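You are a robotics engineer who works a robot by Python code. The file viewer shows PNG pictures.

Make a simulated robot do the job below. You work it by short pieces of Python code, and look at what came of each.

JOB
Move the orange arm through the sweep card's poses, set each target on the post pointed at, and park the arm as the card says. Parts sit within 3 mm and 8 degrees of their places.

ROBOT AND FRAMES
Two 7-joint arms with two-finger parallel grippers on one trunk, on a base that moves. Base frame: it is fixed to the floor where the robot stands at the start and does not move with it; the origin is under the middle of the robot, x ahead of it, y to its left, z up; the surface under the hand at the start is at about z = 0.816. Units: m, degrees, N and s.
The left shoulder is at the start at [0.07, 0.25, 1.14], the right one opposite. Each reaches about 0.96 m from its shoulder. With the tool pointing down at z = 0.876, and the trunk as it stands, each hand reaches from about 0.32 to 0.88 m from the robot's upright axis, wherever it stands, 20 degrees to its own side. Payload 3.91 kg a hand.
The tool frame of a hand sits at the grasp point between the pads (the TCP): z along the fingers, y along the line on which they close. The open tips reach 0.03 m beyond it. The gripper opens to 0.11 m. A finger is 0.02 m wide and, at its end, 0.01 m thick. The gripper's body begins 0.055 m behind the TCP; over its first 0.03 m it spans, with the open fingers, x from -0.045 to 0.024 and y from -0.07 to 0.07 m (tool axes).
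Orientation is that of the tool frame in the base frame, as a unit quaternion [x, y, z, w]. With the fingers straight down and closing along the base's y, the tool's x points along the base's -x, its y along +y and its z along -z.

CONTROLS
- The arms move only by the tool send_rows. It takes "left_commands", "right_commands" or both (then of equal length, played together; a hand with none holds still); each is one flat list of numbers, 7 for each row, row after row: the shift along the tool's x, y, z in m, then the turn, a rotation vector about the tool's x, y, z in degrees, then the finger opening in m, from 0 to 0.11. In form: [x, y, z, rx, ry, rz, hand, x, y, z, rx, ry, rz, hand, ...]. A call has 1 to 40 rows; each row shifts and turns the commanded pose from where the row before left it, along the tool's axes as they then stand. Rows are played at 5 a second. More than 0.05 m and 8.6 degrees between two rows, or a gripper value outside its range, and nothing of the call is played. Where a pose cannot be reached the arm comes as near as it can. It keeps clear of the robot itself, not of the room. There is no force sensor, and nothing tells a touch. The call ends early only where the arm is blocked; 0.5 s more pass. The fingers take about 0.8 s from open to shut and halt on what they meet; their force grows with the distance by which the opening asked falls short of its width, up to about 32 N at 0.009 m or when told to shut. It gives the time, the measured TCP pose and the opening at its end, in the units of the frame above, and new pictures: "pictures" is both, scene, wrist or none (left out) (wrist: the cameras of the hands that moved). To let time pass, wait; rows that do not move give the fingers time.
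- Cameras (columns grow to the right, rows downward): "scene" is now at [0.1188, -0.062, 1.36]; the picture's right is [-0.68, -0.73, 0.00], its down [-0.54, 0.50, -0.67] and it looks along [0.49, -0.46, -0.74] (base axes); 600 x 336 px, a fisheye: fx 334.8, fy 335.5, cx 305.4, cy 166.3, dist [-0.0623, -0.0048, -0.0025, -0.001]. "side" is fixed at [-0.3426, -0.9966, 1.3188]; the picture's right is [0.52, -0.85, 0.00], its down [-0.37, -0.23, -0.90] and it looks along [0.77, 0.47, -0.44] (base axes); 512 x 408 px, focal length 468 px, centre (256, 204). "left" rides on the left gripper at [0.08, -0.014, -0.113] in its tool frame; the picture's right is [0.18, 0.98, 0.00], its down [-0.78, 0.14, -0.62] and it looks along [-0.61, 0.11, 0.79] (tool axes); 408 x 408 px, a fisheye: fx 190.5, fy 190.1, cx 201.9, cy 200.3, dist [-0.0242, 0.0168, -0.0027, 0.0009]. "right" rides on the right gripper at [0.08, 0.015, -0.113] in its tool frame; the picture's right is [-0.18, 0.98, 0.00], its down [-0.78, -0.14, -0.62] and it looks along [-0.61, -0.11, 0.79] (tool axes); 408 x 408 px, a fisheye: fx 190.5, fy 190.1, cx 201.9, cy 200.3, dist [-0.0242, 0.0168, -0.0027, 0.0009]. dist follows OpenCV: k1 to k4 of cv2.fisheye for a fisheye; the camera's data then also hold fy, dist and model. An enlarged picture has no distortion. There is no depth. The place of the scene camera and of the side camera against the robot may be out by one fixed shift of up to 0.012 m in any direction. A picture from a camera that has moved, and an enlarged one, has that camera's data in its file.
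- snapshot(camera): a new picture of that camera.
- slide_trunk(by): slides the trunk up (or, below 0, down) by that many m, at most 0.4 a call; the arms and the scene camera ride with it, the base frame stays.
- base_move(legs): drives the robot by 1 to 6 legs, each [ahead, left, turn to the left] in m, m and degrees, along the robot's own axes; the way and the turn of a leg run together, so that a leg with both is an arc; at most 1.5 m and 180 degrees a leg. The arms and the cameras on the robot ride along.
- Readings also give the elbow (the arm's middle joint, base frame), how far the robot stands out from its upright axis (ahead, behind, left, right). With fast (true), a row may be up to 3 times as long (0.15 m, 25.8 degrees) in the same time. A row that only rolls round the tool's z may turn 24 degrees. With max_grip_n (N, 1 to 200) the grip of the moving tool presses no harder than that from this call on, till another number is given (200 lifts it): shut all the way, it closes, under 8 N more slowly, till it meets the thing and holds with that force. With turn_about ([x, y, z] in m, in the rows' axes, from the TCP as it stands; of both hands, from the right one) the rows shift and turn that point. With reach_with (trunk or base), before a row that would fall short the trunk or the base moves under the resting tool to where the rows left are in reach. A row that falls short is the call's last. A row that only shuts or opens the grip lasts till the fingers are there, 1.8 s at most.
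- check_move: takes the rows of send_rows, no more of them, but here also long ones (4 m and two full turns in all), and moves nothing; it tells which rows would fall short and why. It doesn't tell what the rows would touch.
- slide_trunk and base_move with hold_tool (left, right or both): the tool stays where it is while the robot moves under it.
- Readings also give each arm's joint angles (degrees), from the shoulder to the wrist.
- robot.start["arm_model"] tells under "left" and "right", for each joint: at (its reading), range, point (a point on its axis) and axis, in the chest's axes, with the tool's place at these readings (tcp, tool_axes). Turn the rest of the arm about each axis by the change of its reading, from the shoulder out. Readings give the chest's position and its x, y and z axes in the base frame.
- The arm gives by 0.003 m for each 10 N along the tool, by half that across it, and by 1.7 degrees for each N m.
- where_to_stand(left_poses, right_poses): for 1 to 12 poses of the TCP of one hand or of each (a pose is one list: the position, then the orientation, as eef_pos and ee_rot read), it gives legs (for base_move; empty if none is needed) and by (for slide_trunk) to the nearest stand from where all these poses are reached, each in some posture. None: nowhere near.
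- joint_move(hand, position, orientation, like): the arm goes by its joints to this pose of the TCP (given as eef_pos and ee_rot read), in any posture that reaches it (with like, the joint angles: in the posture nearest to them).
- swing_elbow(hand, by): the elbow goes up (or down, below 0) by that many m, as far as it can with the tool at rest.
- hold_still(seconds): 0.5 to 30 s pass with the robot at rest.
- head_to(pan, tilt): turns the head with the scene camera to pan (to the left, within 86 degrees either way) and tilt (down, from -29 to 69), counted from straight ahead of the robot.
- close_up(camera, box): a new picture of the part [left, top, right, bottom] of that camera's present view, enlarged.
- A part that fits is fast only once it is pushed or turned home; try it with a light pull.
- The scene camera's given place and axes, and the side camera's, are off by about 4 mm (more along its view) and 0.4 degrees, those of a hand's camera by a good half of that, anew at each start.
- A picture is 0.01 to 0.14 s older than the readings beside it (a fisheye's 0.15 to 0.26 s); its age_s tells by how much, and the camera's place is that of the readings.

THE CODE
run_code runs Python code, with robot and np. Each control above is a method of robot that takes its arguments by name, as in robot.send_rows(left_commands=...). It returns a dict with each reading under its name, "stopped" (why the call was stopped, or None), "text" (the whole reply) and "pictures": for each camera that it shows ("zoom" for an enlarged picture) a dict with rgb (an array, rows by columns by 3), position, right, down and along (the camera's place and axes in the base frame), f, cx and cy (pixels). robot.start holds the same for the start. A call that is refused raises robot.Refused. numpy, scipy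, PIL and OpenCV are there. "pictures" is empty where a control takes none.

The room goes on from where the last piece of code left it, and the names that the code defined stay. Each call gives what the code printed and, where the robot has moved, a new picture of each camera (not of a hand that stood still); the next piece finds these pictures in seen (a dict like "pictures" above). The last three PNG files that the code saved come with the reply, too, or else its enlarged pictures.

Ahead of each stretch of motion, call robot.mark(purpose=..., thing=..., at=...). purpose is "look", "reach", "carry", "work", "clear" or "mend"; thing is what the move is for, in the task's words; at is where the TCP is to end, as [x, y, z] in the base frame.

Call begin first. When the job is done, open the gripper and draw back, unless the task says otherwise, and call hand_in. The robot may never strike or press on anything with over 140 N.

Request:
begin()

```text
The code runs in /workdir/runs/start0.
time_s: 0.0
left_eef_pos: [0.557, -0.0028, 1.1157]
left_ee_rot: [0.0, 1.0, 0.001, -0.001]
left_width: 0.1101
left_joint angles: [97.5, 15.4, -74.8, 90.5, -82.4, 107.0, -102.9]
left_elbow: [0.4581, 0.3399, 1.1951]
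right_eef_pos: [0.3551, -0.402, 1.1252]
right_ee_rot: [-0.001, 1.0, 0.001, 0.0]
right_width: 0.1102
right_joint angles: [11.6, 108.1, 11.8, 129.6, -61.0, 95.9, -138.9]
right_elbow: [0.0632, -0.6269, 1.2699]
trunk travel left (down, up): [-0.575, 0.365]
robot x, y, heading: [-0.0052, -0.0022, 0.0]
stands out: [0.605, 0.29, 0.41, 0.715]
chest position: [0.0041, -0.0021, 1.1401]
chest axes: [[1.0, 0.0, -0.0031], [0.0, 1.0, 0.0015], [0.0031, -0.0015, 1.0]]
head pan, tilt: [-42.9, 47.5]
at 0 s; pictures: scene, right, left, side
```

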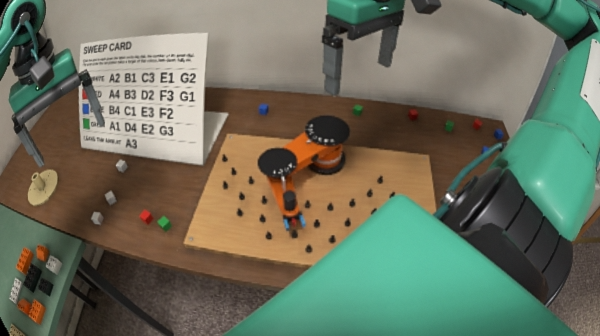

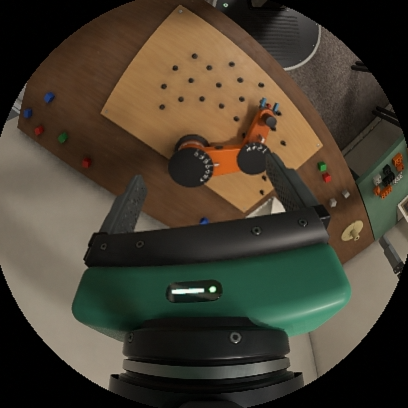

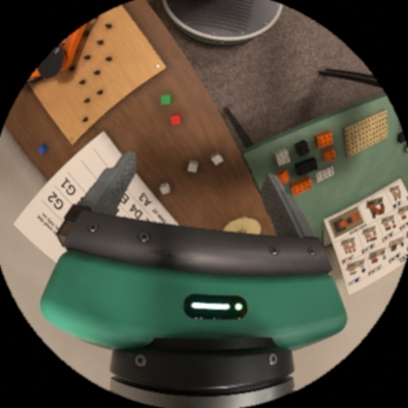

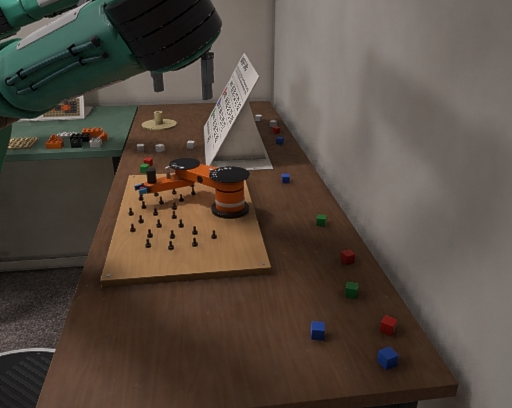

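```python
from PIL import Image
import json
def save(p,name,scale=1):
    im=Image.fromarray(p['rgb'])
    if scale!=1: im=im.resize((int(im.width*scale),int(im.height*scale)),Image.LANCZOS)
    im.save(name)
r=robot.close_up(camera='scene',box=[70,25,230,170])
save(r['pictures']['zoom'],'card.png')
print({k:v for k,v in r['pictures']['zoom'].items() if k!='rgb'}, r['pictures']['zoom']['rgb'].shape)
r=robot.close_up(camera='scene',box=[240,105,370,245])
save(r['pictures']['zoom'],'arm.png')
r=robot.close_up(camera='side',box=[110,140,280,280])
save(r['pictures']['zoom'],'side.png')
print(robot.start['arm_model'])
print(robot.start.keys())
```

```text
{'position': array([ 0.1188, -0.062 ,  1.36  ]), 'right': array([-0.6805, -0.7327,  0.001 ]), 'down': array([-0.5422,  0.5026, -0.6733]), 'along': array([ 0.4929, -0.4588, -0.7393]), 'f': 776.2, 'cx': 778.1, 'cy': 527.5, 'age_s': 0.193} (600, 600, 3)
{'left': {'at': [97.48, 15.41, -74.75, 90.46, -82.44, 107.0, -102.87], 'range': [[-66.0, 170.0], [-23.0, 147.0], [-147.0, 147.0], [2.0, 144.0], [-164.0, 164.0], [-115.0, 115.0], [-172.0, 172.0]], 'point': [[0.0664, 0.1761, 0.0003], [0.0664, 0.2517, 0.0002], [0.1811, 0.2836, 0.0155], [0.453, 0.3395, 0.0573], [0.4972, 0.2344, 0.0949], [0.5503, -0.0001, 0.1692], [0.5506, -0.0002, 0.1142]], 'axis': [[0.0, -1.0, 0.0015], [-0.1334, 0.0015, 0.9911], [-0.9554, -0.2659, -0.1282], [0.1979, -0.255, -0.9465], [-0.2114, 0.9317, -0.2952], [0.9749, 0.2227, 0.0048], [-0.0053, 0.0019, 1.0]], 'slides': [False, False, False, False, False, False, False], 'tcp': [0.5514, -0.0004, -0.0208], 'tool_axes': [[-1.0, 0.0, -0.0053], [0.0, 1.0, -0.0019], [0.0053, -0.0019, -1.0]]}, 'right': {'at': [11.63, 108.14, 11.84, 129.55, -61.05, 95.95, -138.94], 'range': [[-66.0, 170.0], [-23.0, 147.0], [-147.0, 147.0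], [2.0, 144.0], [-164.0, 164.0], [-115.0, 115.0], [-172.0, 172.0]], 'point': [[0.0664, -0.1727, 0.0008], [0.0664, -0.2483, 0.0009], [0.0588, -0.3622, 0.0377], [0.0593, -0.6269, 0.1312], [0.1586, -0.5632, 0.1536], [0.347, -0.3985, 0.1803], [0.3472, -0.3986, 0.1253]], 'axis': [[0.0, -1.0, 0.0015], [-0.9788, -0.0003, -0.2047], [-0.0637, -0.9498, 0.3063], [-0.3911, 0.3061, 0.8679], [0.7485, 0.6545, 0.1065], [-0.6579, 0.7531, -0.0043], [0.005, -0.0014, -1.0]], 'slides': [False, False, False, False, False, False, False], 'tcp': [0.3479, -0.3988, -0.0097], 'tool_axes': [[-1.0, -0.0014, -0.005], [-0.0014, 1.0, -0.0014], [0.005, -0.0014, -1.0]]}}
dict_keys(['stopped', 'text', 'time_s', 'left_eef_pos', 'left_ee_rot', 'left_width', 'left_joint angles', 'left_elbow', 'right_eef_pos', 'right_ee_rot', 'right_width', 'right_joint angles', 'right_elbow', 'trunk travel left (down, up)', 'robot x, y, heading', 'stands out', 'chest position', 'chest axes', 'head pan, tilt', 'pictures', 'arm_model'])
at 0 s; pictures: card.png, arm.png, side.png
```

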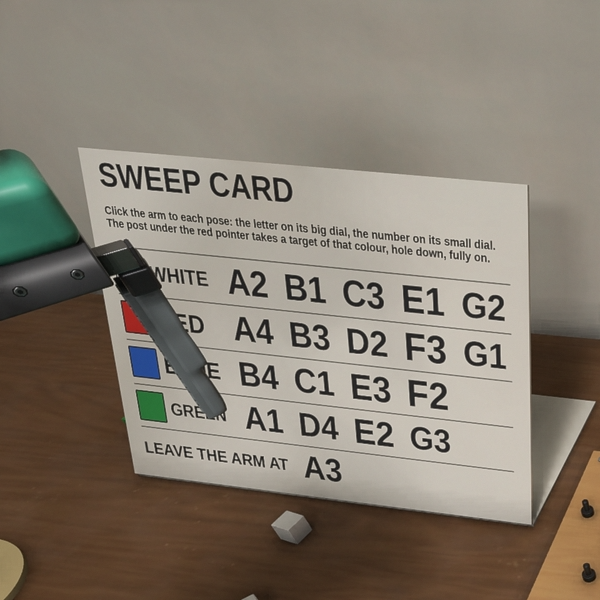

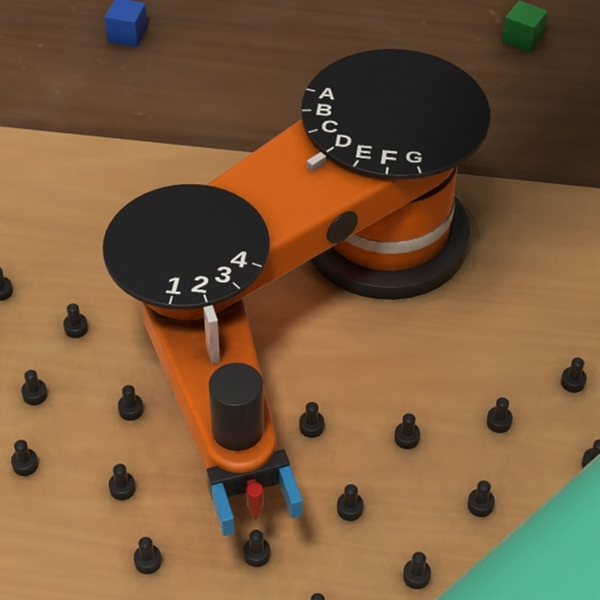

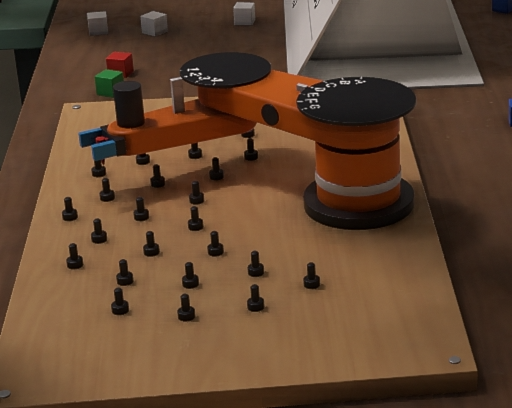

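```python
import cv2
shots={}
def zoom(cam,box,name):
    r=robot.close_up(camera=cam,box=box)
    p=r['pictures']['zoom']; shots[name]=p; save(p,name+'.png'); return p
start=robot.start['pictures']
for k,p in start.items(): print(k,{a:b for a,b in p.items() if a!='rgb'})
zoom('side',[120,90,300,200],'s_far')
zoom('right',[90,20,330,240],'r_board')
zoom('side',[280,200,420,380],'s_near')
```

```text
scene {'position': array([ 0.1188, -0.062 ,  1.36  ]), 'right': array([-0.6805, -0.7327,  0.001 ]), 'down': array([-0.5422,  0.5026, -0.6733]), 'along': array([ 0.4929, -0.4588, -0.7393]), 'f': 334.8, 'cx': 305.4, 'cy': 166.3, 'fy': 335.5, 'dist': array([-0.0623, -0.0048, -0.0025, -0.001 ]), 'model': 'fisheye', 'age_s': 0.193}
right {'position': array([ 0.2761, -0.3883,  1.2389]), 'right': array([1.773e-01, 9.841e-01, 5.000e-04]), 'down': array([ 0.777 , -0.1403,  0.6137]), 'along': array([ 0.6041, -0.1084, -0.7896]), 'f': 190.5, 'cx': 201.9, 'cy': 200.3, 'fy': 190.1, 'dist': array([-0.0242,  0.0168, -0.0027,  0.0009]), 'model': 'fisheye', 'age_s': 0.171}
left {'position': array([ 0.4765, -0.0193,  1.2275]), 'right': array([-1.806e-01,  9.836e-01,  1.000e-04]), 'down': array([0.7761, 0.1425, 0.6143]), 'along': array([ 0.6042,  0.1111, -0.789 ]), 'f': 190.5, 'cx': 201.9, 'cy': 200.3, 'fy': 190.1, 'dist': array([-0.0242,  0.0168, -0.0027,  0.0009]), 'model': 'fisheye', 'age_s': 0.209}
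side {'position': array([-0.3426, -0.9966,  1.3188]), 'right': array([ 0.5221, -0.8529,  0.    ]), 'down': array([-0.3735, -0.2286, -0.899 ]), 'along': array([ 0.7668,  0.4693, -0.4379]), 'f': 468.4, 'cx': 256.0, 'cy': 204.0, 'age_s': 0.086}
at 0 s; pictures: s_far.png, r_board.png, s_near.png
```

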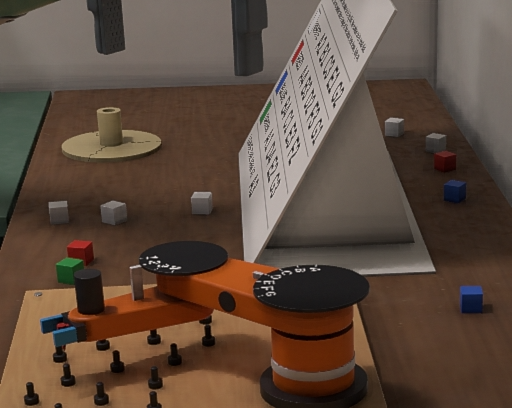

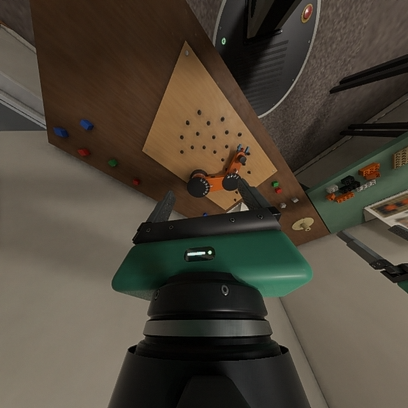

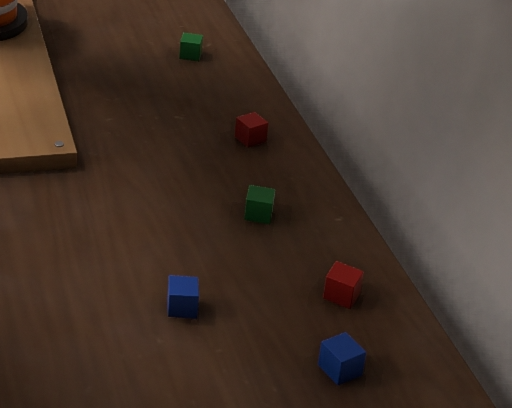

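```python
from scipy.spatial.transform import Rotation as Rot
from scipy.optimize import least_squares
def ray(p,u,v):
    if p.get('model')=='fisheye':
        x=(u-p['cx'])/p['f']; y=(v-p['cy'])/p['fy']; td=np.hypot(x,y); k=p['dist']; t=td
        for _ in range(20):
            t=td/(1+k[0]*t**2+k[1]*t**4+k[2]*t**6+k[3]*t**8)
        s=np.sin(t)/max(td,1e-12); d=np.array([x*s,y*s,np.cos(t)])
    else:
        d=np.array([(u-p['cx'])/p['f'],(v-p['cy'])/p.get('fy',p['f']),1.0])
    w=d[0]*np.array(p['right'])+d[1]*np.array(p['down'])+d[2]*np.array(p['along'])
    return np.array(p['position']),w/np.linalg.norm(w)
def onz(p,u,v,z):
    o,d=ray(p,u,v); return o+d*(z-o[2])/d[2]
def proj(p,X):
    X=np.atleast_2d(X)-np.array(p['position'])
    x=X@np.array(p['right']);y=X@np.array(p['down']);z=X@np.array(p['along'])
    if p.get('model')=='fisheye':
        r=np.hypot(x,y);t=np.arctan2(r,z);k=p['dist']
        td=t*(1+k[0]*t**2+k[1]*t**4+k[2]*t**6+k[3]*t**8)
        return np.c_[p['cx']+p['f']*td*x/np.maximum(r,1e-12),p['cy']+p['fy']*td*y/np.maximum(r,1e-12)]
    return np.c_[p['cx']+p['f']*x/z,p['cy']+p.get('fy',p['f'])*y/z]
def tri(obs):
    A=np.zeros((3,3));b=np.zeros(3);rs=[]
    for p,u,v in obs:
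        o,d=ray(p,u,v);M=np.eye(3)-np.outer(d,d);A+=M;b+=M@o;rs.append((M,o))
    X=np.linalg.solve(A,b)
    return X,[round(float(np.linalg.norm(M@(X-o))),4) for M,o in rs]
np.set_printoptions(precision=4,suppress=True,linewidth=160)
p=zoom('right',[150,40,290,190],'r_board');print({a:b for a,b in p.items() if a!='rgb'},p['rgb'].shape)
p=zoom('scene',[180,125,330,275],'sc_board_l');print({a:b for a,b in p.items() if a!='rgb'},p['rgb'].shape)
p=zoom('side',[120,150,230,260],'s_posts');print({a:b for a,b in p.items() if a!='rgb'},p['rgb'].shape)
```

```text
{'position': array([ 0.2761, -0.3883,  1.2389]), 'right': array([0.1773, 0.9841, 0.0005]), 'down': array([ 0.777 , -0.1403,  0.6137]), 'along': array([ 0.6041, -0.1084, -0.7896]), 'f': 332.3, 'cx': 150.7, 'cy': 425.9, 'age_s': 0.171} (408, 408, 3)
{'position': array([ 0.1188, -0.062 ,  1.36  ]), 'right': array([-0.6805, -0.7327,  0.001 ]), 'down': array([-0.5422,  0.5026, -0.6733]), 'along': array([ 0.4929, -0.4588, -0.7393]), 'f': 1216.4, 'cx': 506.3, 'cy': 160.7, 'age_s': 0.193} (600, 600, 3)
{'position': array([-0.3426, -0.9966,  1.3188]), 'right': array([ 0.5221, -0.8529,  0.    ]), 'down': array([-0.3735, -0.2286, -0.899 ]), 'along': array([ 0.7668,  0.4693, -0.4379]), 'f': 1737.4, 'cx': 556.4, 'cy': 200.3, 'age_s': 0.086} (408, 512, 3)
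at 0 s; pictures: r_board.png, sc_board_l.png, s_posts.png
```

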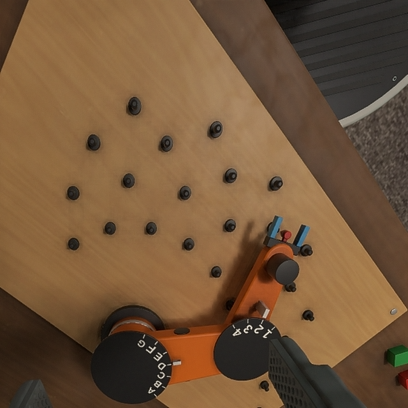

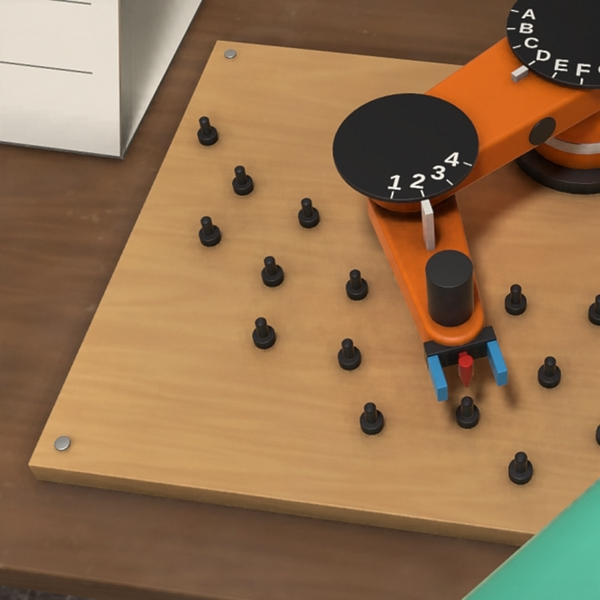

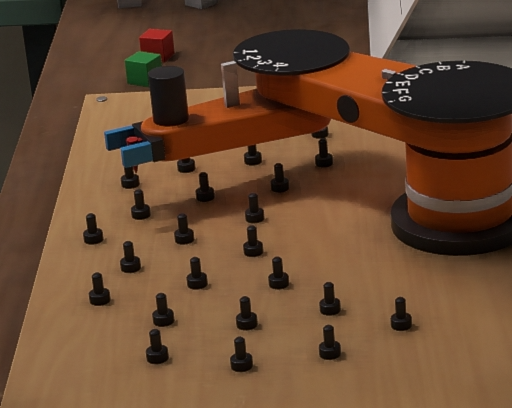

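```python
p=zoom('side',[125,155,210,223],'s_tip');print({a:b for a,b in p.items() if a!='rgb'},p['rgb'].shape)
p=zoom('scene',[245,145,345,245],'sc_tip');print({a:b for a,b in p.items() if a!='rgb'},p['rgb'].shape)
p=zoom('right',[225,90,293,158],'r_tip');print({a:b for a,b in p.items() if a!='rgb'},p['rgb'].shape)
for n in ['s_tip','sc_tip','r_tip']: save(shots[n],n+'.png',2)
```

```text
{'position': array([-0.3426, -0.9966,  1.3188]), 'right': array([ 0.5221, -0.8529,  0.    ]), 'down': array([-0.3735, -0.2286, -0.899 ]), 'along': array([ 0.7668,  0.4693, -0.4379]), 'f': 2810.6, 'cx': 787.0, 'cy': 294.0, 'age_s': 0.086} (408, 512, 3)
{'position': array([ 0.1188, -0.062 ,  1.36  ]), 'right': array([-0.6805, -0.7327,  0.001 ]), 'down': array([-0.5422,  0.5026, -0.6733]), 'along': array([ 0.4929, -0.4588, -0.7393]), 'f': 1946.3, 'cx': 363.3, 'cy': 125.9, 'age_s': 0.193} (600, 600, 3)
{'position': array([ 0.2761, -0.3883,  1.2389]), 'right': array([0.1773, 0.9841, 0.0005]), 'down': array([ 0.777 , -0.1403,  0.6137]), 'along': array([ 0.6041, -0.1084, -0.7896]), 'f': 810.6, 'cx': -90.6, 'cy': 592.5, 'age_s': 0.171} (408, 408, 3)
at 0 s; pictures: s_tip.png, sc_tip.png, r_tip.png
```

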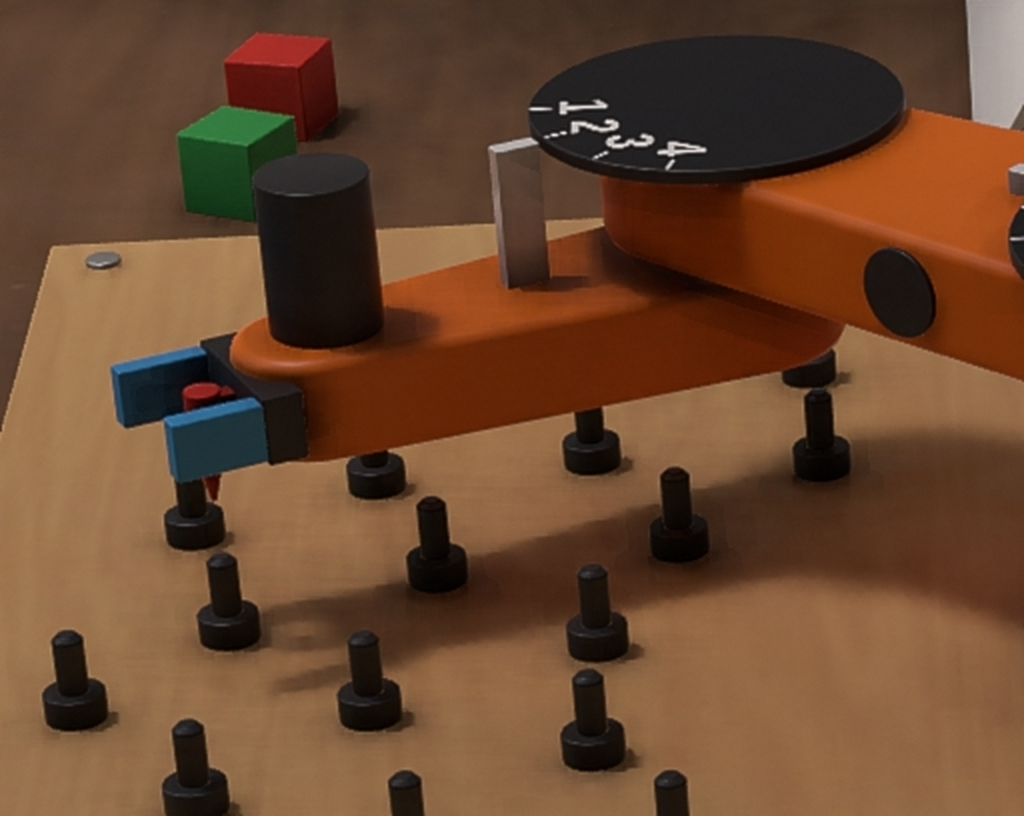

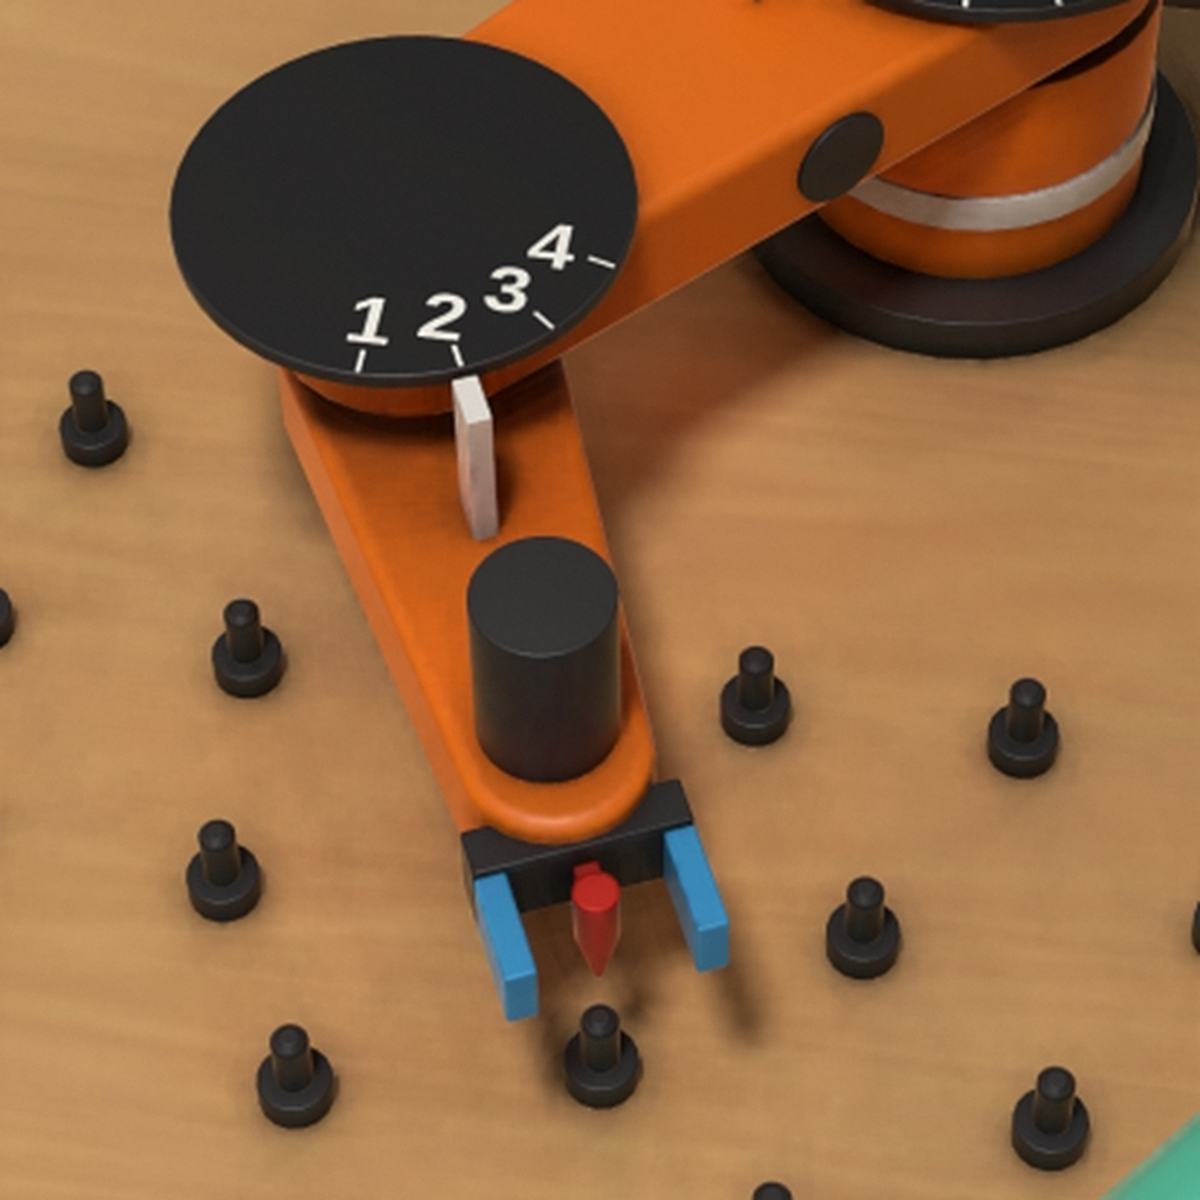

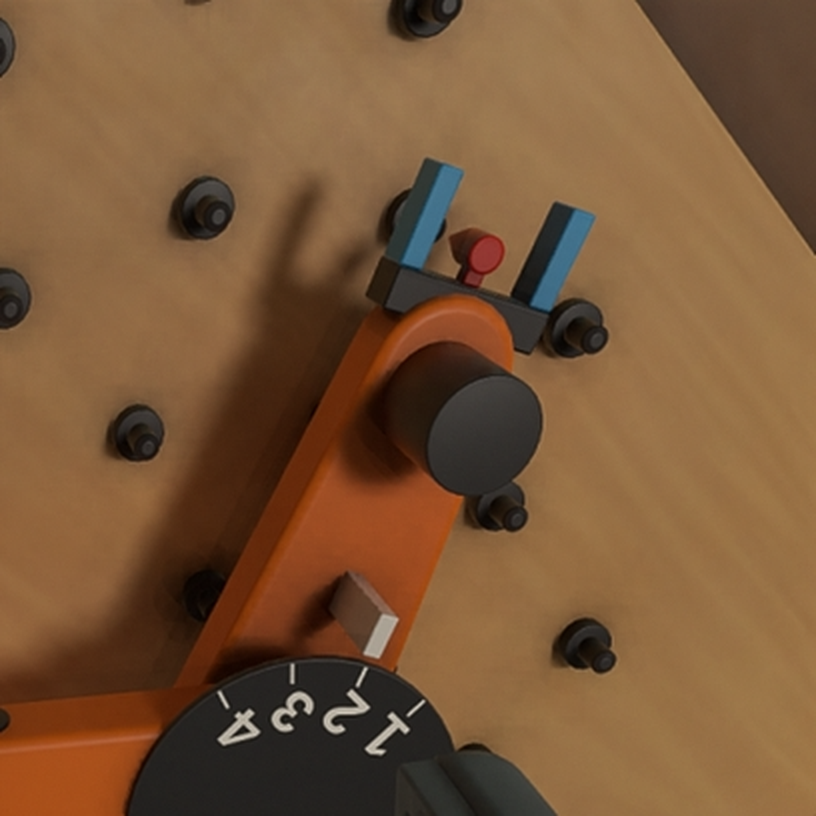

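```python
S,C,R=shots['s_tip'],shots['sc_tip'],shots['r_tip']
def t3(*a): return tri([(p,u/2,v/2) for p,(u,v) in a])
print('knob top',t3((S,(312,176)),(C,(543,596)),(R,(485,435))))
print('knob top CR',t3((C,(543,596)),(R,(485,435))))
print('knob top SR',t3((S,(312,176)),(R,(485,435))))
print('knob top SC',t3((S,(312,176)),(C,(543,596))))
print('ptr tip',t3((S,(213,500)),(C,(599,975)),(R,(449,239))))
print('ptr top',t3((S,(201,391)),(C,(596,891)),(R,(486,254))))
print('small dial',t3((S,(716,104)),(C,(404,205))))
print('post D2 tip',t3((S,(221,556)),(C,(600,1016))))
print('post E2 tip',t3((S,(364,635)),(C,(866,888)),(R,(216,216))))
print('post C1 tip',t3((C,(289,1035)),(R,(593,340))))
print('index top',t3((S,(514,145)),(C,(471,398)),(R,(381,635))))
print('screw',tri([(S,103/2,260/2),(shots['sc_board_l'],62,443),(shots['r_board'],393,311)]))
print('green top',onz(S,237/2,122/2,0.836))
```

```text
knob top (array([ 0.377 , -0.2754,  0.92  ]), [0.003, 0.0062, 0.0079])
knob top CR (array([ 0.379 , -0.2757,  0.9126]), [0.0064, 0.0064])
knob top SR (array([ 0.3685, -0.2841,  0.9278]), [0.0006, 0.0006])
knob top SC (array([ 0.3817, -0.2712,  0.9204]), [0.0004, 0.0004])
ptr tip (array([ 0.3543, -0.2642,  0.8591]), [0.0025, 0.0064, 0.0079])
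ptr top (array([ 0.3541, -0.2642,  0.8819]), [0.0026, 0.0064, 0.0079])
small dial (array([ 0.4567, -0.3076,  0.9171]), [0.0011, 0.0011])
post D2 tip (array([ 0.359 , -0.2598,  0.8471]), [0.0003, 0.0003])
post E2 tip (array([ 0.3439, -0.3098,  0.8469]), [0.0021, 0.0063, 0.0074])
post C1 tip (array([ 0.3856, -0.2278,  0.8382]), [0.0073, 0.0073])
index top (array([ 0.4132, -0.2927,  0.9174]), [0.0034, 0.0063, 0.0082])
screw (array([ 0.475 , -0.1106,  0.8311]), [0.0038, 0.0077, 0.0108])
green top [ 0.5524 -0.0783  0.836 ]
at 0 s; pictures: none, as the robot has not moved
```

```python
def zq(cam,box):
    return robot.close_up(camera=cam,box=[int(b) for b in box])['pictures']['zoom']
T0={}
T0['sc1']=zq('scene',[205,145,305,245]);T0['sc2']=zq('scene',[295,160,395,260]);T0['sc3']=zq('scene',[270,100,370,200])
T0['sd1']=zq('side',[120,185,225,262]);T0['sd2']=zq('side',[165,150,260,225])
T0['r1']=zq('right',[152,45,222,115]);T0['r2']=zq('right',[210,50,280,120]);T0['r3']=zq('right',[160,125,230,195]);T0['r4']=zq('right',[225,125,295,195])
T0['l1']=zq('left',[62,15,130,83]);T0['l2']=zq('left',[62,62,130,130])
def sheet(ps,name,cols=2,sz=600):
    ims=[Image.fromarray(p['rgb'] if isinstance(p,dict) else p) for p in ps]
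    w=max(i.width for i in ims);h=max(i.height for i in ims)
    rows=(len(ims)+cols-1)//cols
    o=Image.new('RGB',(w*cols,h*rows))
    for i,im in enumerate(ims): o.paste(im,((i%cols)*w,(i//cols)*h))
    o.save(name)
sheet([T0['sc1'],T0['sc2'],T0['sc3'],T0['sd1']],'a.png')
sheet([T0['r1'],T0['r2'],T0['r3'],T0['r4'],T0['l1'],T0['l2']],'b.png',3)
save(T0['sd2'],'c.png',2)
```

```text
at 0 s; pictures: a.png, b.png, c.png
```

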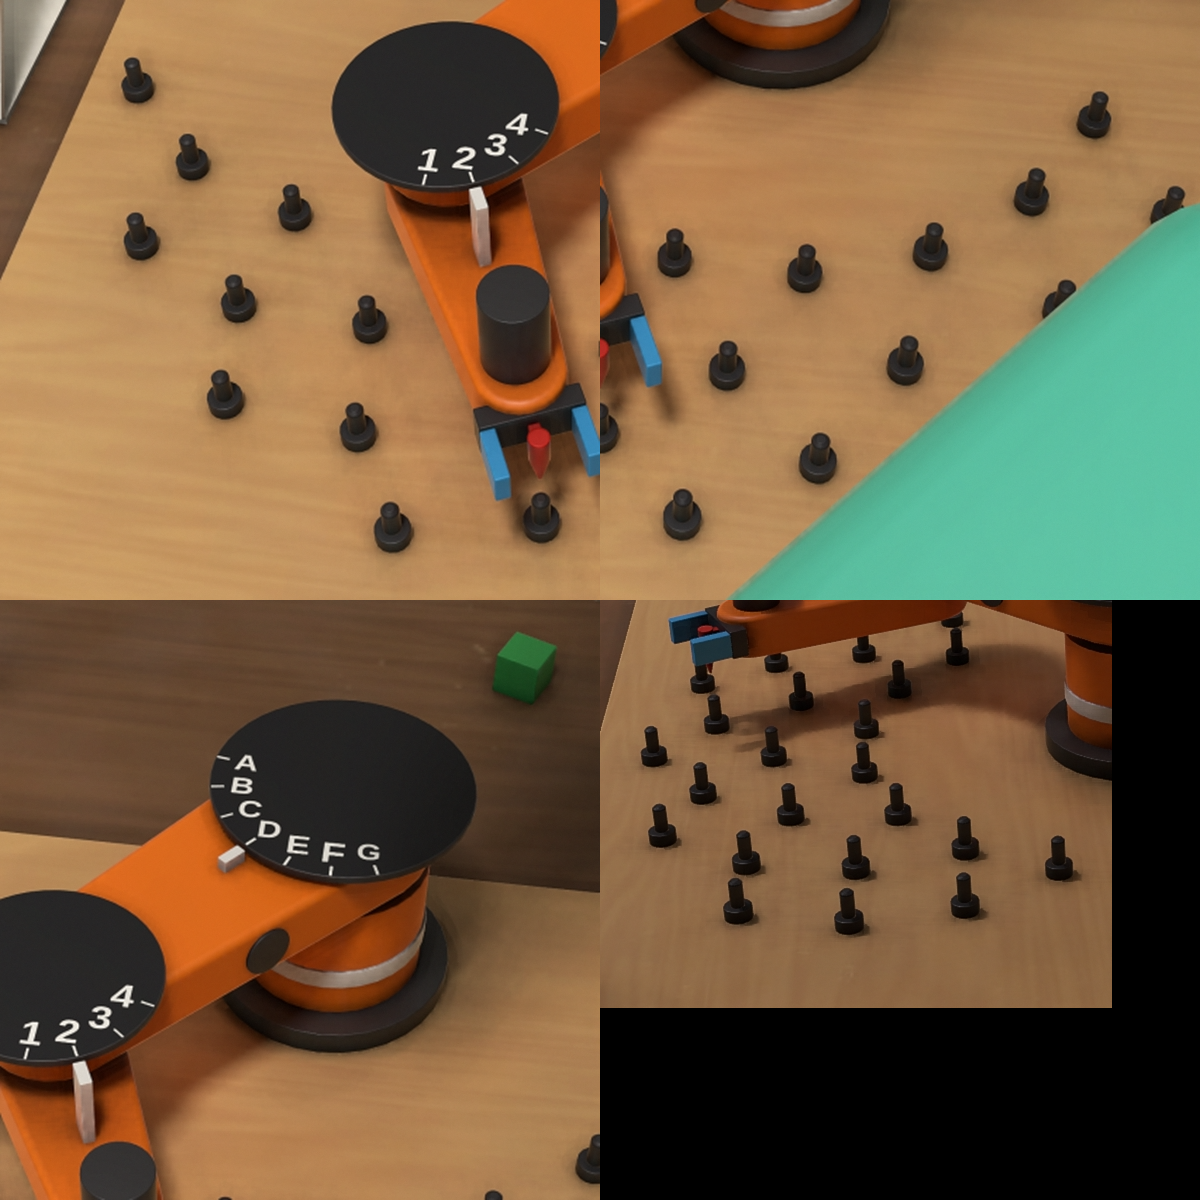

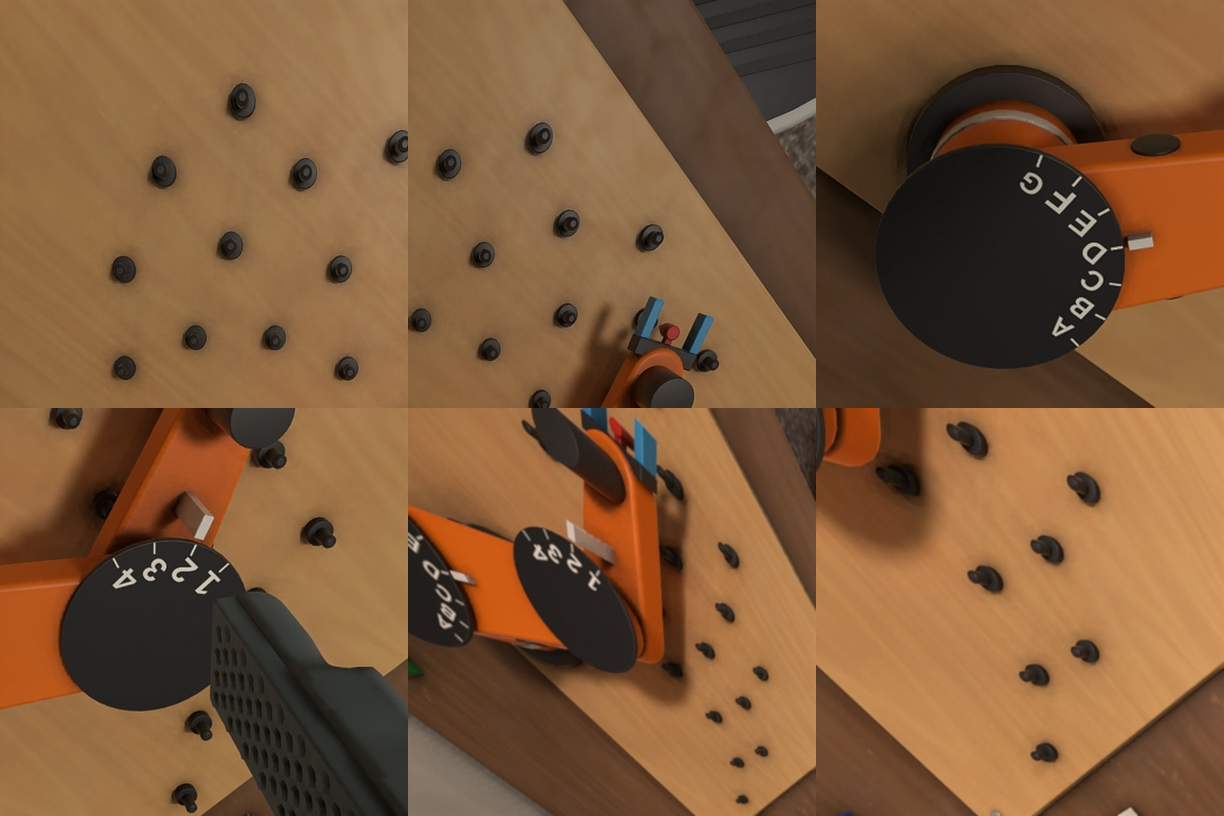

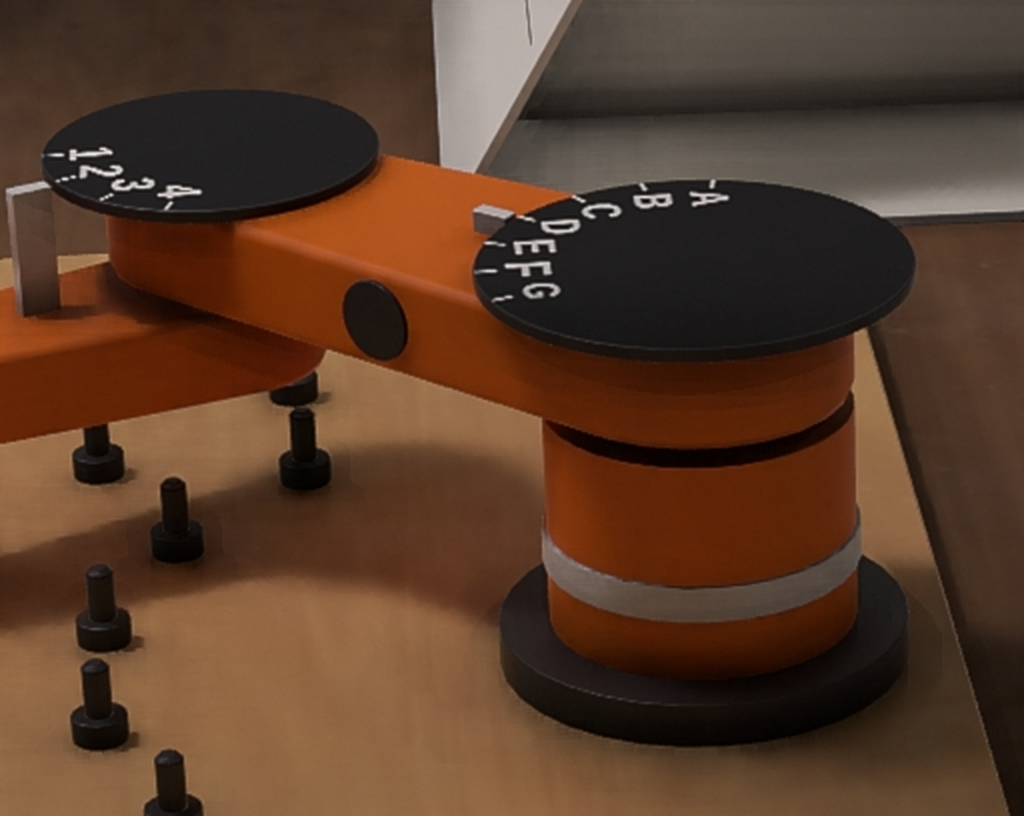

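```python
import scipy.ndimage as ndi
print('big dial',tri([(T0['sc3'],343,190),(T0['sd2'],694/2,264/2)]))
def blobs(p,amin=150,amax=4000,frac=0.5):
    im=p['rgb'].astype(float); Rr=im[...,0]-im[...,2]*0.9   # wood is warm, posts are neutral
    bg=cv2.medianBlur(np.clip(Rr,0,255).astype(np.uint8),81).astype(float)
    m=(Rr<0.33*bg)&(bg>35)&(im.max(2)<140)
    m=ndi.binary_fill_holes(ndi.binary_closing(m,iterations=1))
    lab,n=ndi.label(m);out=[]
    for i,sl in enumerate(ndi.find_objects(lab)):
        mm=lab[sl]==i+1;a=mm.sum()
        if a<amin or a>amax: continue
        if sl[0].start<=1 or sl[1].start<=1 or sl[0].stop>=m.shape[0]-1 or sl[1].stop>=m.shape[1]-1: continue
        yy,xx=np.nonzero(mm);out.append((xx.mean()+sl[1].start,yy.mean()+sl[0].start,a))
    return out
for k in ['sc1','sc2','sd1','r1','r2','l2']:
    print(k)
    for u,v,a in blobs(T0[k]): print('  ',round(u,1),round(v,1),a,onz(T0[k],u,v,0.835)[:2])
```

```text
big dial (array([ 0.4558, -0.4366,  0.9174]), [0.002, 0.002])
sc1
   442.6 88.6 1762 [ 0.5248 -0.3564]
   136.4 82.9 945 [ 0.6069 -0.2722]
   191.2 159.6 999 [ 0.56   -0.2652]
   293.9 210.2 1028 [ 0.5146 -0.2784]
   139.8 238.5 1072 [ 0.5413 -0.2303]
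   511.9 282.3 1248 [ 0.4364 -0.3146]
   237.5 300.8 1107 [ 0.4949 -0.2396]
   368.8 321.7 1102 [ 0.457  -0.2674]
   497.7 370.4 186 [ 0.4116 -0.2866]
   224.2 396.6 1192 [ 0.4653 -0.2132]
   357.3 429.3 1209 [ 0.4251 -0.2376]
   540.8 520.4 1170 [ 0.3589 -0.2592]
   392.1 529.1 1293 [ 0.3883 -0.2228]
sc2
   135.0 60.8 1534 [ 0.4413 -0.3999]
   494.5 117.2 1034 [ 0.3334 -0.4762]
   431.8 194.3 1094 [ 0.3264 -0.4323]
   568.1 201.1 435 [ 0.2921 -0.4648]
   330.5 249.0 1116 [ 0.3348 -0.3887]
   74.2 255.2 1103 [ 0.3922 -0.3229]
   204.5 270.8 1137 [ 0.3576 -0.3508]
   457.9 293.4 302 [ 0.2936 -0.4063]
   305.3 362.5 1210 [ 0.3101 -0.3488]
   126.6 367.7 1214 [ 0.3482 -0.3049]
   217.7 459.8 1289 [ 0.3048 -0.3023]
   81.8 516.2 1362 [ 0.3196 -0.258 ]
sd1
   106.6 44.1 3061 [ 0.4201 -0.1946]
   355.9 42.8 700 [ 0.4882 -0.3028]
   263.5 51.1 413 [ 0.4555 -0.2691]
   176.1 62.9 339 [ 0.4214 -0.2408]
   299.0 83.0 550 [ 0.4354 -0.309 ]
   200.3 94.8 564 [ 0.3996 -0.2765]
   115.7 117.5 605 [ 0.3593 -0.2589]
   265.4 123.2 506 [ 0.3921 -0.3242]
   53.0 149.8 644 [ 0.3188 -0.258 ]
   172.7 150.0 619 [ 0.3478 -0.3058]
   263.7 166.1 642 [ 0.3573 -0.3527]
   102.0 186.7 683 [ 0.3036 -0.3036]
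   189.8 208.1 708 [ 0.309  -0.3513]
   297.2 207.9 693 [ 0.3341 -0.3919]
   61.4 229.1 741 [ 0.2652 -0.3166]
   364.7 241.9 744 [ 0.3254 -0.4366]
   145.4 256.4 770 [ 0.2664 -0.3646]
   255.1 261.0 776 [ 0.2878 -0.4072]
   458.6 261.8 766 [ 0.3325 -0.4814]
   364.5 299.2 826 [ 0.2871 -0.4666]
   137.3 304.9 848 [ 0.2347 -0.3897]
   248.4 315.2 856 [ 0.2522 -0.4341]
r1
   242.0 100.8 681 [ 0.2314 -0.3949]
   163.2 171.3 588 [ 0.2486 -0.4371]
   303.9 173.5 560 [ 0.2614 -0.3709]
   230.7 245.2 478 [ 0.2822 -0.4115]
   339.7 268.7 446 [ 0.3016 -0.3583]
   123.4 269.1 461 [ 0.282 -0.468]
   195.0 337.2 390 [ 0.3181 -0.4394]
   274.4 337.4 382 [ 0.3258 -0.3969]
   124.1 367.6 367 [ 0.3253 -0.482 ]
   347.0 368.0 359 [ 0.3476 -0.3596]
r2
   131.6 137.8 552 [ 0.2596 -0.3255]
   40.7 163.6 498 [ 0.2613 -0.371 ]
   158.9 222.9 459 [ 0.2959 -0.3133]
   242.1 237.2 473 [ 0.3099 -0.2699]
   74.8 254.5 404 [ 0.3016 -0.3584]
   239.2 324.6 1000 [ 0.351  -0.2696]
   157.7 315.0 368 [ 0.338  -0.3154]
   12.7 319.9 334 [ 0.3257 -0.3969]
   290.6 345.7 1243 [ 0.3673 -0.2396]
   81.8 349.1 322 [ 0.3475 -0.3597]
l2
   153.1 30.0 758 [ 0.4445 -0.2702]
   84.6 70.8 809 [ 0.4668 -0.3114]
   268.6 78.9 613 [ 0.4523 -0.216 ]
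   232.3 140.6 547 [ 0.4817 -0.2419]
   170.7 169.9 542 [ 0.5015 -0.2805]
   269.7 242.8 390 [ 0.5272 -0.2321]
   218.9 266.7 393 [ 0.546  -0.2667]
   228.9 344.5 315 [ 0.5921 -0.2731]
at 0 s; pictures: none, as the robot has not moved
```

```python
LET='ABCDEFG'
def fk(g,li,ni,L2=None):
    bx,by,L1,l2,t0,dt,f0,df=g[:8]
    if L2 is None: L2=l2
    t=np.radians(t0+dt*(li-3)); f=t+np.radians(f0+df*(ni-1))
    e=np.array([bx+L1*np.cos(t),by+L1*np.sin(t)])
    return e+L2*np.array([np.cos(f),np.sin(f)])
names=[LET[i]+str(j+1) for i in range(7) for j in range(4)]
def allposts(g): return np.array([fk(g,i,j) for i in range(7) for j in range(4)])
g0=np.array([0.456,-0.437,0.13,0.11,89.6,18,64.5,25])
P=allposts(g0)
for n,q in zip(names,P): print(n,q)
```

```text
A1 [ 0.59  -0.255]
A2 [ 0.5424 -0.253 ]
A3 [ 0.4985 -0.2713]
A4 [ 0.4663 -0.3065]
B1 [ 0.5272 -0.2225]
B2 [ 0.4813 -0.2353]
B3 [ 0.4452 -0.2663]
B4 [ 0.4255 -0.3097]
C1 [ 0.4574 -0.211 ]
C2 [ 0.4178 -0.2374]
C3 [ 0.393 -0.278]
C4 [ 0.3877 -0.3253]
D1 [ 0.3875 -0.2216]
D2 [ 0.358 -0.259]
D3 [ 0.3469 -0.3053]
D4 [ 0.3565 -0.3519]
E1 [ 0.3243 -0.2533]
E2 [ 0.3077 -0.298 ]
E3 [ 0.3116 -0.3454]
E4 [ 0.3351 -0.3868]
F1 [ 0.274 -0.303]
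F2 [ 0.272  -0.3506]
F3 [ 0.2903 -0.3945]
F4 [ 0.3255 -0.4267]
G1 [ 0.2415 -0.3658]
G2 [ 0.2543 -0.4117]
G3 [ 0.2853 -0.4478]
G4 [ 0.3287 -0.4675]
at 0 s; pictures: none, as the robot has not moved
```

```python
g0=np.array([0.456,-0.437,0.13,0.11,89.6,20,64.5,25])
ang=np.linspace(0,2*np.pi,24,endpoint=False);circ=np.c_[np.cos(ang),np.sin(ang),0*ang]
PD=dict(rc=0.006,hc=0.006,rp=0.003,hp=0.019,ch=0.002)
def post_polys(p,X,pd=None):
    pd=pd or PD
    X=np.array(X)
    a=np.r_[X+circ*pd['rc'],X+circ*pd['rc']+[0,0,pd['hc']]]
    b=np.r_[X+circ*pd['rp']+[0,0,pd['hc']],X+circ*pd['rp']+[0,0,pd['hp']-pd['ch']],X+circ*pd['rp']*0.45+[0,0,pd['hp']]]
    return [cv2.convexHull(proj(p,q).astype(np.float32)).reshape(-1,2) for q in (a,b)]
def pc(poly):
    x,y=poly[:,0].astype(float),poly[:,1].astype(float);x1,y1=np.roll(x,-1),np.roll(y,-1);c=x*y1-x1*y;A=c.sum()/2
    return abs(A),np.array([((x+x1)*c).sum(),((y+y1)*c).sum()])/(6*A)
def post_cen(p,X,pd=None):
    a,b=post_polys(p,X,pd);Aa,ca=pc(a);Ab,cb=pc(b)
    ar,I=cv2.intersectConvexConvex(a,b)
    if ar>1e-3 and I is not None and len(I)>2: Ai,ci=pc(I.reshape(-1,2))
    else: Ai,ci=0,ca
    return (Aa*ca+Ab*cb-Ai*ci)/(Aa+Ab-Ai),Aa+Ab-Ai
def adj(p,dp,dr):
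    # dp: shift, dr: rotation vector (rad), both in the camera's own axes
    q=dict(p);M=np.c_[p['right'],p['down'],p['along']]
    U,_,Vt=np.linalg.svd(M);M=U@Vt
    q['position']=np.array(p['position'])+M@dp
    M2=M@Rot.from_rotvec(dr).as_matrix()
    q['right'],q['down'],q['along']=M2.T
    return q
camof={'sc':'scene','sd':'side','r':'right','l':'left'}
obs0=[]
P=allposts(g0)
for k in ['sc1','sc2','sd1','r1','r2','l2']:
    cam=camof[k[:-1]];sh=np.array([-0.009,-0.008]) if cam in('right','left') else np.zeros(2)
    for u,v,a in blobs(T0[k]):
        xy=onz(T0[k],u,v,0.835)[:2]-sh
        d=np.linalg.norm(P-xy,axis=1);i=d.argmin()
        c,A=post_cen(T0[k],np.r_[P[i]+sh,0.828])
        ok=d[i]<0.012 and 0.8<a/A<1.25
        print(k,names[i],round(d[i],4),round(a/A,2),ok)
        if ok: obs0.append((k,cam,i,u,v,a))
```

```text
sc1 A4 0.0658 1.43 False
sc1 A1 0.0026 0.83 True
sc1 A2 0.0024 0.83 True
sc1 A3 0.002 0.83 True
sc1 B1 0.0024 0.83 True
sc1 B4 0.007 0.96 True
sc1 B2 0.0021 0.82 True
sc1 B3 0.0014 0.82 True
sc1 C3 0.0169 0.13 False
sc1 C1 0.0019 0.83 True
sc1 C2 0.0015 0.83 True
sc1 D2 0.0009 0.77 False
sc1 D1 0.0014 0.83 True
sc2 C4 0.0916 1.14 False
sc2 G4 0.0046 0.83 True
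sc2 F4 0.0037 0.83 True
sc2 G3 0.0048 0.32 False
sc2 E4 0.0027 0.82 True
sc2 C4 0.0006 0.82 True
sc2 D4 0.0016 0.83 True
sc2 F3 0.0059 0.21 False
sc2 E3 0.0024 0.82 True
sc2 D3 0.0013 0.83 True
sc2 E2 0.002 0.82 True
sc2 E1 0.0016 0.84 True
sd1 C2 0.0418 4.58 False
sd1 A4 0.0099 1.08 True
sd1 B3 0.0035 0.64 False
sd1 C2 0.0057 0.51 False
sd1 B4 0.0014 0.79 False
sd1 C3 0.0012 0.79 False
sd1 D2 0.0014 0.81 True
sd1 C4 0.0013 0.68 False
sd1 E1 0.0008 0.81 True
sd1 D3 0.001 0.78 False
sd1 D4 0.0012 0.8 False
sd1 E2 0.0008 0.81 True
sd1 E3 0.001 0.81 True
sd1 E4 0.001 0.8 True
sd1 F1 0.0006 0.81 True
sd1 F4 0.0008 0.82 True
sd1 F2 0.0009 0.81 True
sd1 F3 0.001 0.82 True
sd1 G4 0.0008 0.82 True
sd1 G3 0.001 0.83 True
sd1 G1 0.0013 0.83 True
sd1 G2 0.0013 0.83 True
r1 G1 0.0054 0.84 True
r1 G2 0.0062 0.83 True
r1 F2 0.004 0.84 True
r1 F3 0.0044 0.85 True
r1 E3 0.0022 0.82 True
r1 G3 0.0067 0.79 False
r1 F4 0.0048 0.82 True
r1 E4 0.0026 0.82 True
r1 G4 0.0069 0.78 False
r1 D4 0.0003 0.81 True
r2 F1 0.0038 0.81 True
r2 F2 0.0039 0.82 True
r2 E2 0.0028 0.81 True
r2 E1 0.004 0.8 True
r2 E3 0.0021 0.82 True
r2 D2 0.0033 2.03 False
r2 D3 0.0021 0.81 True
r2 E4 0.0026 0.79 False
r2 D1 0.015 2.54 False
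r2 D4 0.0002 0.8 False
l2 B3 0.0052 0.76 False
l2 A4 0.0064 0.83 True
l2 C1 0.0051 0.78 False
l2 B2 0.0059 0.77 False
l2 A3 0.0066 0.76 False
l2 B1 0.007 0.74 False
l2 A2 0.0076 0.74 False
l2 A1 0.0087 0.72 False
at 0 s; pictures: none, as the robot has not moved
```

```python
obs0=[]
for k in ['sc1','sc2','sd1','r1','r2','l2']:
    cam=camof[k[:-1]];sh=np.array([-0.009,-0.008]) if cam in('right','left') else np.zeros(2)
    for u,v,a in blobs(T0[k]):
        xy=onz(T0[k],u,v,0.835)[:2]-sh
        d=np.linalg.norm(P-xy,axis=1);i=d.argmin()
        c,A=post_cen(T0[k],np.r_[P[i]+sh,0.828])
        if d[i]<0.012 and 0.70<a/A<0.88 and not (k=='sc1' and names[i]=='D2'): obs0.append((k,cam,i,u,v,a))
PD=dict(rc=0.0057,hc=0.005,rp=0.0027,hp=0.018,ch=0.0015)
feat0={'knob':[(S,'side',156,88),(C,'scene',271.5,298),(R,'right',242.5,217.5),(T0['l1'],'left',None,None)],
 'ptop':[(S,'side',100.5,195.5),(C,'scene',298,445.5),(R,'right',243,127)],
 'ptip':[(S,'side',106.5,250),(C,'scene',299.5,487.5),(R,'right',224.5,119.5)],
 'idx':[(S,'side',257,72.5),(C,'scene',235.5,199),(R,'right',190.5,317.5)],
 'big':[(T0['sc3'],'scene',343,189.5),(T0['sd2'],'side',347,131.5),(T0['r3'],'right',184.5,256)],
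}
fn=list(feat0)
def camadj(p,cam,x):
    o={'scene':0,'side':6,'right':12,'left':18}[cam]
    q=adj(p,x[o:o+3],x[o+3:o+6])
    if cam in('scene','side'): q['position']=q['position']+x[24:27]
    return q
def res(x):
    g=x[:8];zb=x[8];c=x[9:36];F=x[36:].reshape(-1,3);P=allposts(g);r=[]
    cache={}
    for k,cam,i,u,v,a in obs0:
        if k not in cache: cache[k]=camadj(T0[k],cam,c)
        cen,A=post_cen(cache[k],np.r_[P[i],zb]);r+=list((cen-[u,v])/0.5)
    for j,n in enumerate(fn):
        for p,cam,u,v in feat0[n]:
            if u is None: continue
            r+=list((proj(camadj(p,cam,c),F[j])[0]-[u,v])/1.5)
    for o,sp,sr in((0,0.003,0.3),(6,0.003,0.3),(12,0.0015,0.17),(18,0.0015,0.17)):
        r+=list(c[o:o+3]/sp)+list(c[o+3:o+6]/np.radians(sr))
    r+=list(c[24:27]/0.007)
    return np.array(r)
x0=np.r_[g0,0.828,np.zeros(27),[0.377,-0.275,0.92],[0.354,-0.264,0.882],[0.354,-0.264,0.859],[0.413,-0.293,0.917],[0.456,-0.437,0.917]]
xs=np.r_[[1e-3]*4,[0.5]*4,1e-3,[1e-3]*27,[1e-3]*15]
def jac(f,x,h):
    f0=f(x);J=np.zeros((len(f0),len(x)))
    for i in range(len(x)):
        d=np.zeros(len(x));d[i]=h[i];J[:,i]=(f(x+d)-f0)/h[i]
    return J
sol=least_squares(res,x0,jac=lambda x:jac(res,x,xs*0.1),x_scale=xs,loss='soft_l1',max_nfev=15)
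x=sol.x;print('g',x[:8],'zb',x[8]);print(x[9:36].reshape(-1,3));print(dict(zip(fn,x[36:].reshape(-1,3))))
r=res(x);print(np.abs(r).mean(),np.sort(np.abs(r))[-10:])
cov=np.linalg.inv(sol.jac.T@sol.jac);print(np.sqrt(np.diag(cov))[:9])
G=x[:8].copy();ZB=x[8];CAM=x[9:36].copy();FE=dict(zip(fn,x[36:].reshape(-1,3)))
```

```text
g [ 0.4513 -0.4398  0.1286  0.1085 89.3394 19.9724 64.818  25.0388] zb 0.8277253619221971
[[ 0.0026  0.0003 -0.0008]
 [-0.0002  0.0013 -0.0016]
 [ 0.0001  0.0005  0.0005]
 [-0.0008  0.0003 -0.0002]
 [ 0.0038  0.0032  0.0008]
 [-0.0013  0.0012  0.0011]
 [ 0.0004  0.0027  0.0026]
 [-0.0015  0.0007 -0.0006]
 [-0.0021 -0.0014 -0.0003]]
{'knob': array([ 0.377 , -0.275 ,  0.9199]), 'ptop': array([ 0.3539, -0.2638,  0.8819]), 'ptip': array([ 0.354 , -0.2639,  0.859 ]), 'idx': array([ 0.4131, -0.293 ,  0.917 ]), 'big': array([ 0.4554, -0.4375,  0.9168])}
2.74744971212956 [10.2384 13.9019 15.8459 17.2364 17.8361 18.2318 19.3762 19.4744 21.8436 22.5415]
[0.0037 0.0027 0.0008 0.0008 0.2999 0.0286 0.3525 0.1328 0.0036]
at 0 s; pictures: none, as the robot has not moved
```

```python
def gn(f,x,h,it=6,hub=2.5,verbose=False):
    x=x.copy()
    for k in range(it):
        r=f(x);J=jac(f,x,h)
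        w=np.ones(len(r)) if k<2 else np.sqrt(np.minimum(1,hub/np.maximum(np.abs(r),1e-9)))
        Jw=J*w[:,None]*h[None,:]
        d=np.linalg.lstsq(Jw,-r*w,rcond=None)[0]*h
        x+=d
        if verbose: print(k,np.sqrt((r**2).mean()))
    cov=np.linalg.pinv(Jw.T@Jw)*np.outer(h,h)
    return x,cov
x,cov=gn(res,x0,xs*0.3,verbose=True)
print('g',x[:8],'zb',x[8]);print(x[9:36].reshape(-1,3));print(dict(zip(fn,x[36:].reshape(-1,3))))
r=res(x);print(np.abs(r).mean(),np.sort(np.abs(r))[-10:]);print(np.sqrt(np.diag(cov))[:9])
for j,o in enumerate(obs0):
    if np.abs(r[2*j:2*j+2]).max()>2.5: print(o[0],names[o[2]],r[2*j:2*j+2]*0.5)
G=x[:8].copy();ZB=x[8];CAM=x[9:36].copy();FE=dict(zip(fn,x[36:].reshape(-1,3)))
```

```text
0 20.434563378501718
1 0.7090285305880615
2 0.5751671423707546
3 0.5756607513271274
4 0.5761595541944154
5 0.5764049954903081
g [ 0.446  -0.4427  0.1292  0.1095 89.3713 20.0082 65.0925 24.9664] zb 0.8191127786923666
[[ 0.0045  0.0007 -0.0036]
 [-0.002   0.0018 -0.0094]
 [ 0.0015  0.0014  0.0051]
 [-0.0032 -0.0021 -0.003 ]
 [-0.0007  0.0007 -0.0037]
 [ 0.0026 -0.0015  0.0025]
 [ 0.0001 -0.0002  0.0037]
 [-0.0033  0.0004  0.0019]
 [-0.0056 -0.0025 -0.0069]]
{'knob': array([ 0.3719, -0.2774,  0.9099]), 'ptop': array([ 0.3485, -0.2663,  0.8715]), 'ptip': array([ 0.3486, -0.2664,  0.8486]), 'idx': array([ 0.4087, -0.2949,  0.9073]), 'big': array([ 0.4446, -0.442 ,  0.9084])}
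0.33593856852920645 [1.1119 1.2018 1.4866 1.6067 1.6956 1.7922 2.1745 2.4666 2.4689 3.2943]
[0.0014 0.0015 0.0005 0.0005 0.181  0.0183 0.1868 0.0725 0.0018]
at 0 s; pictures: none, as the robot has not moved
```

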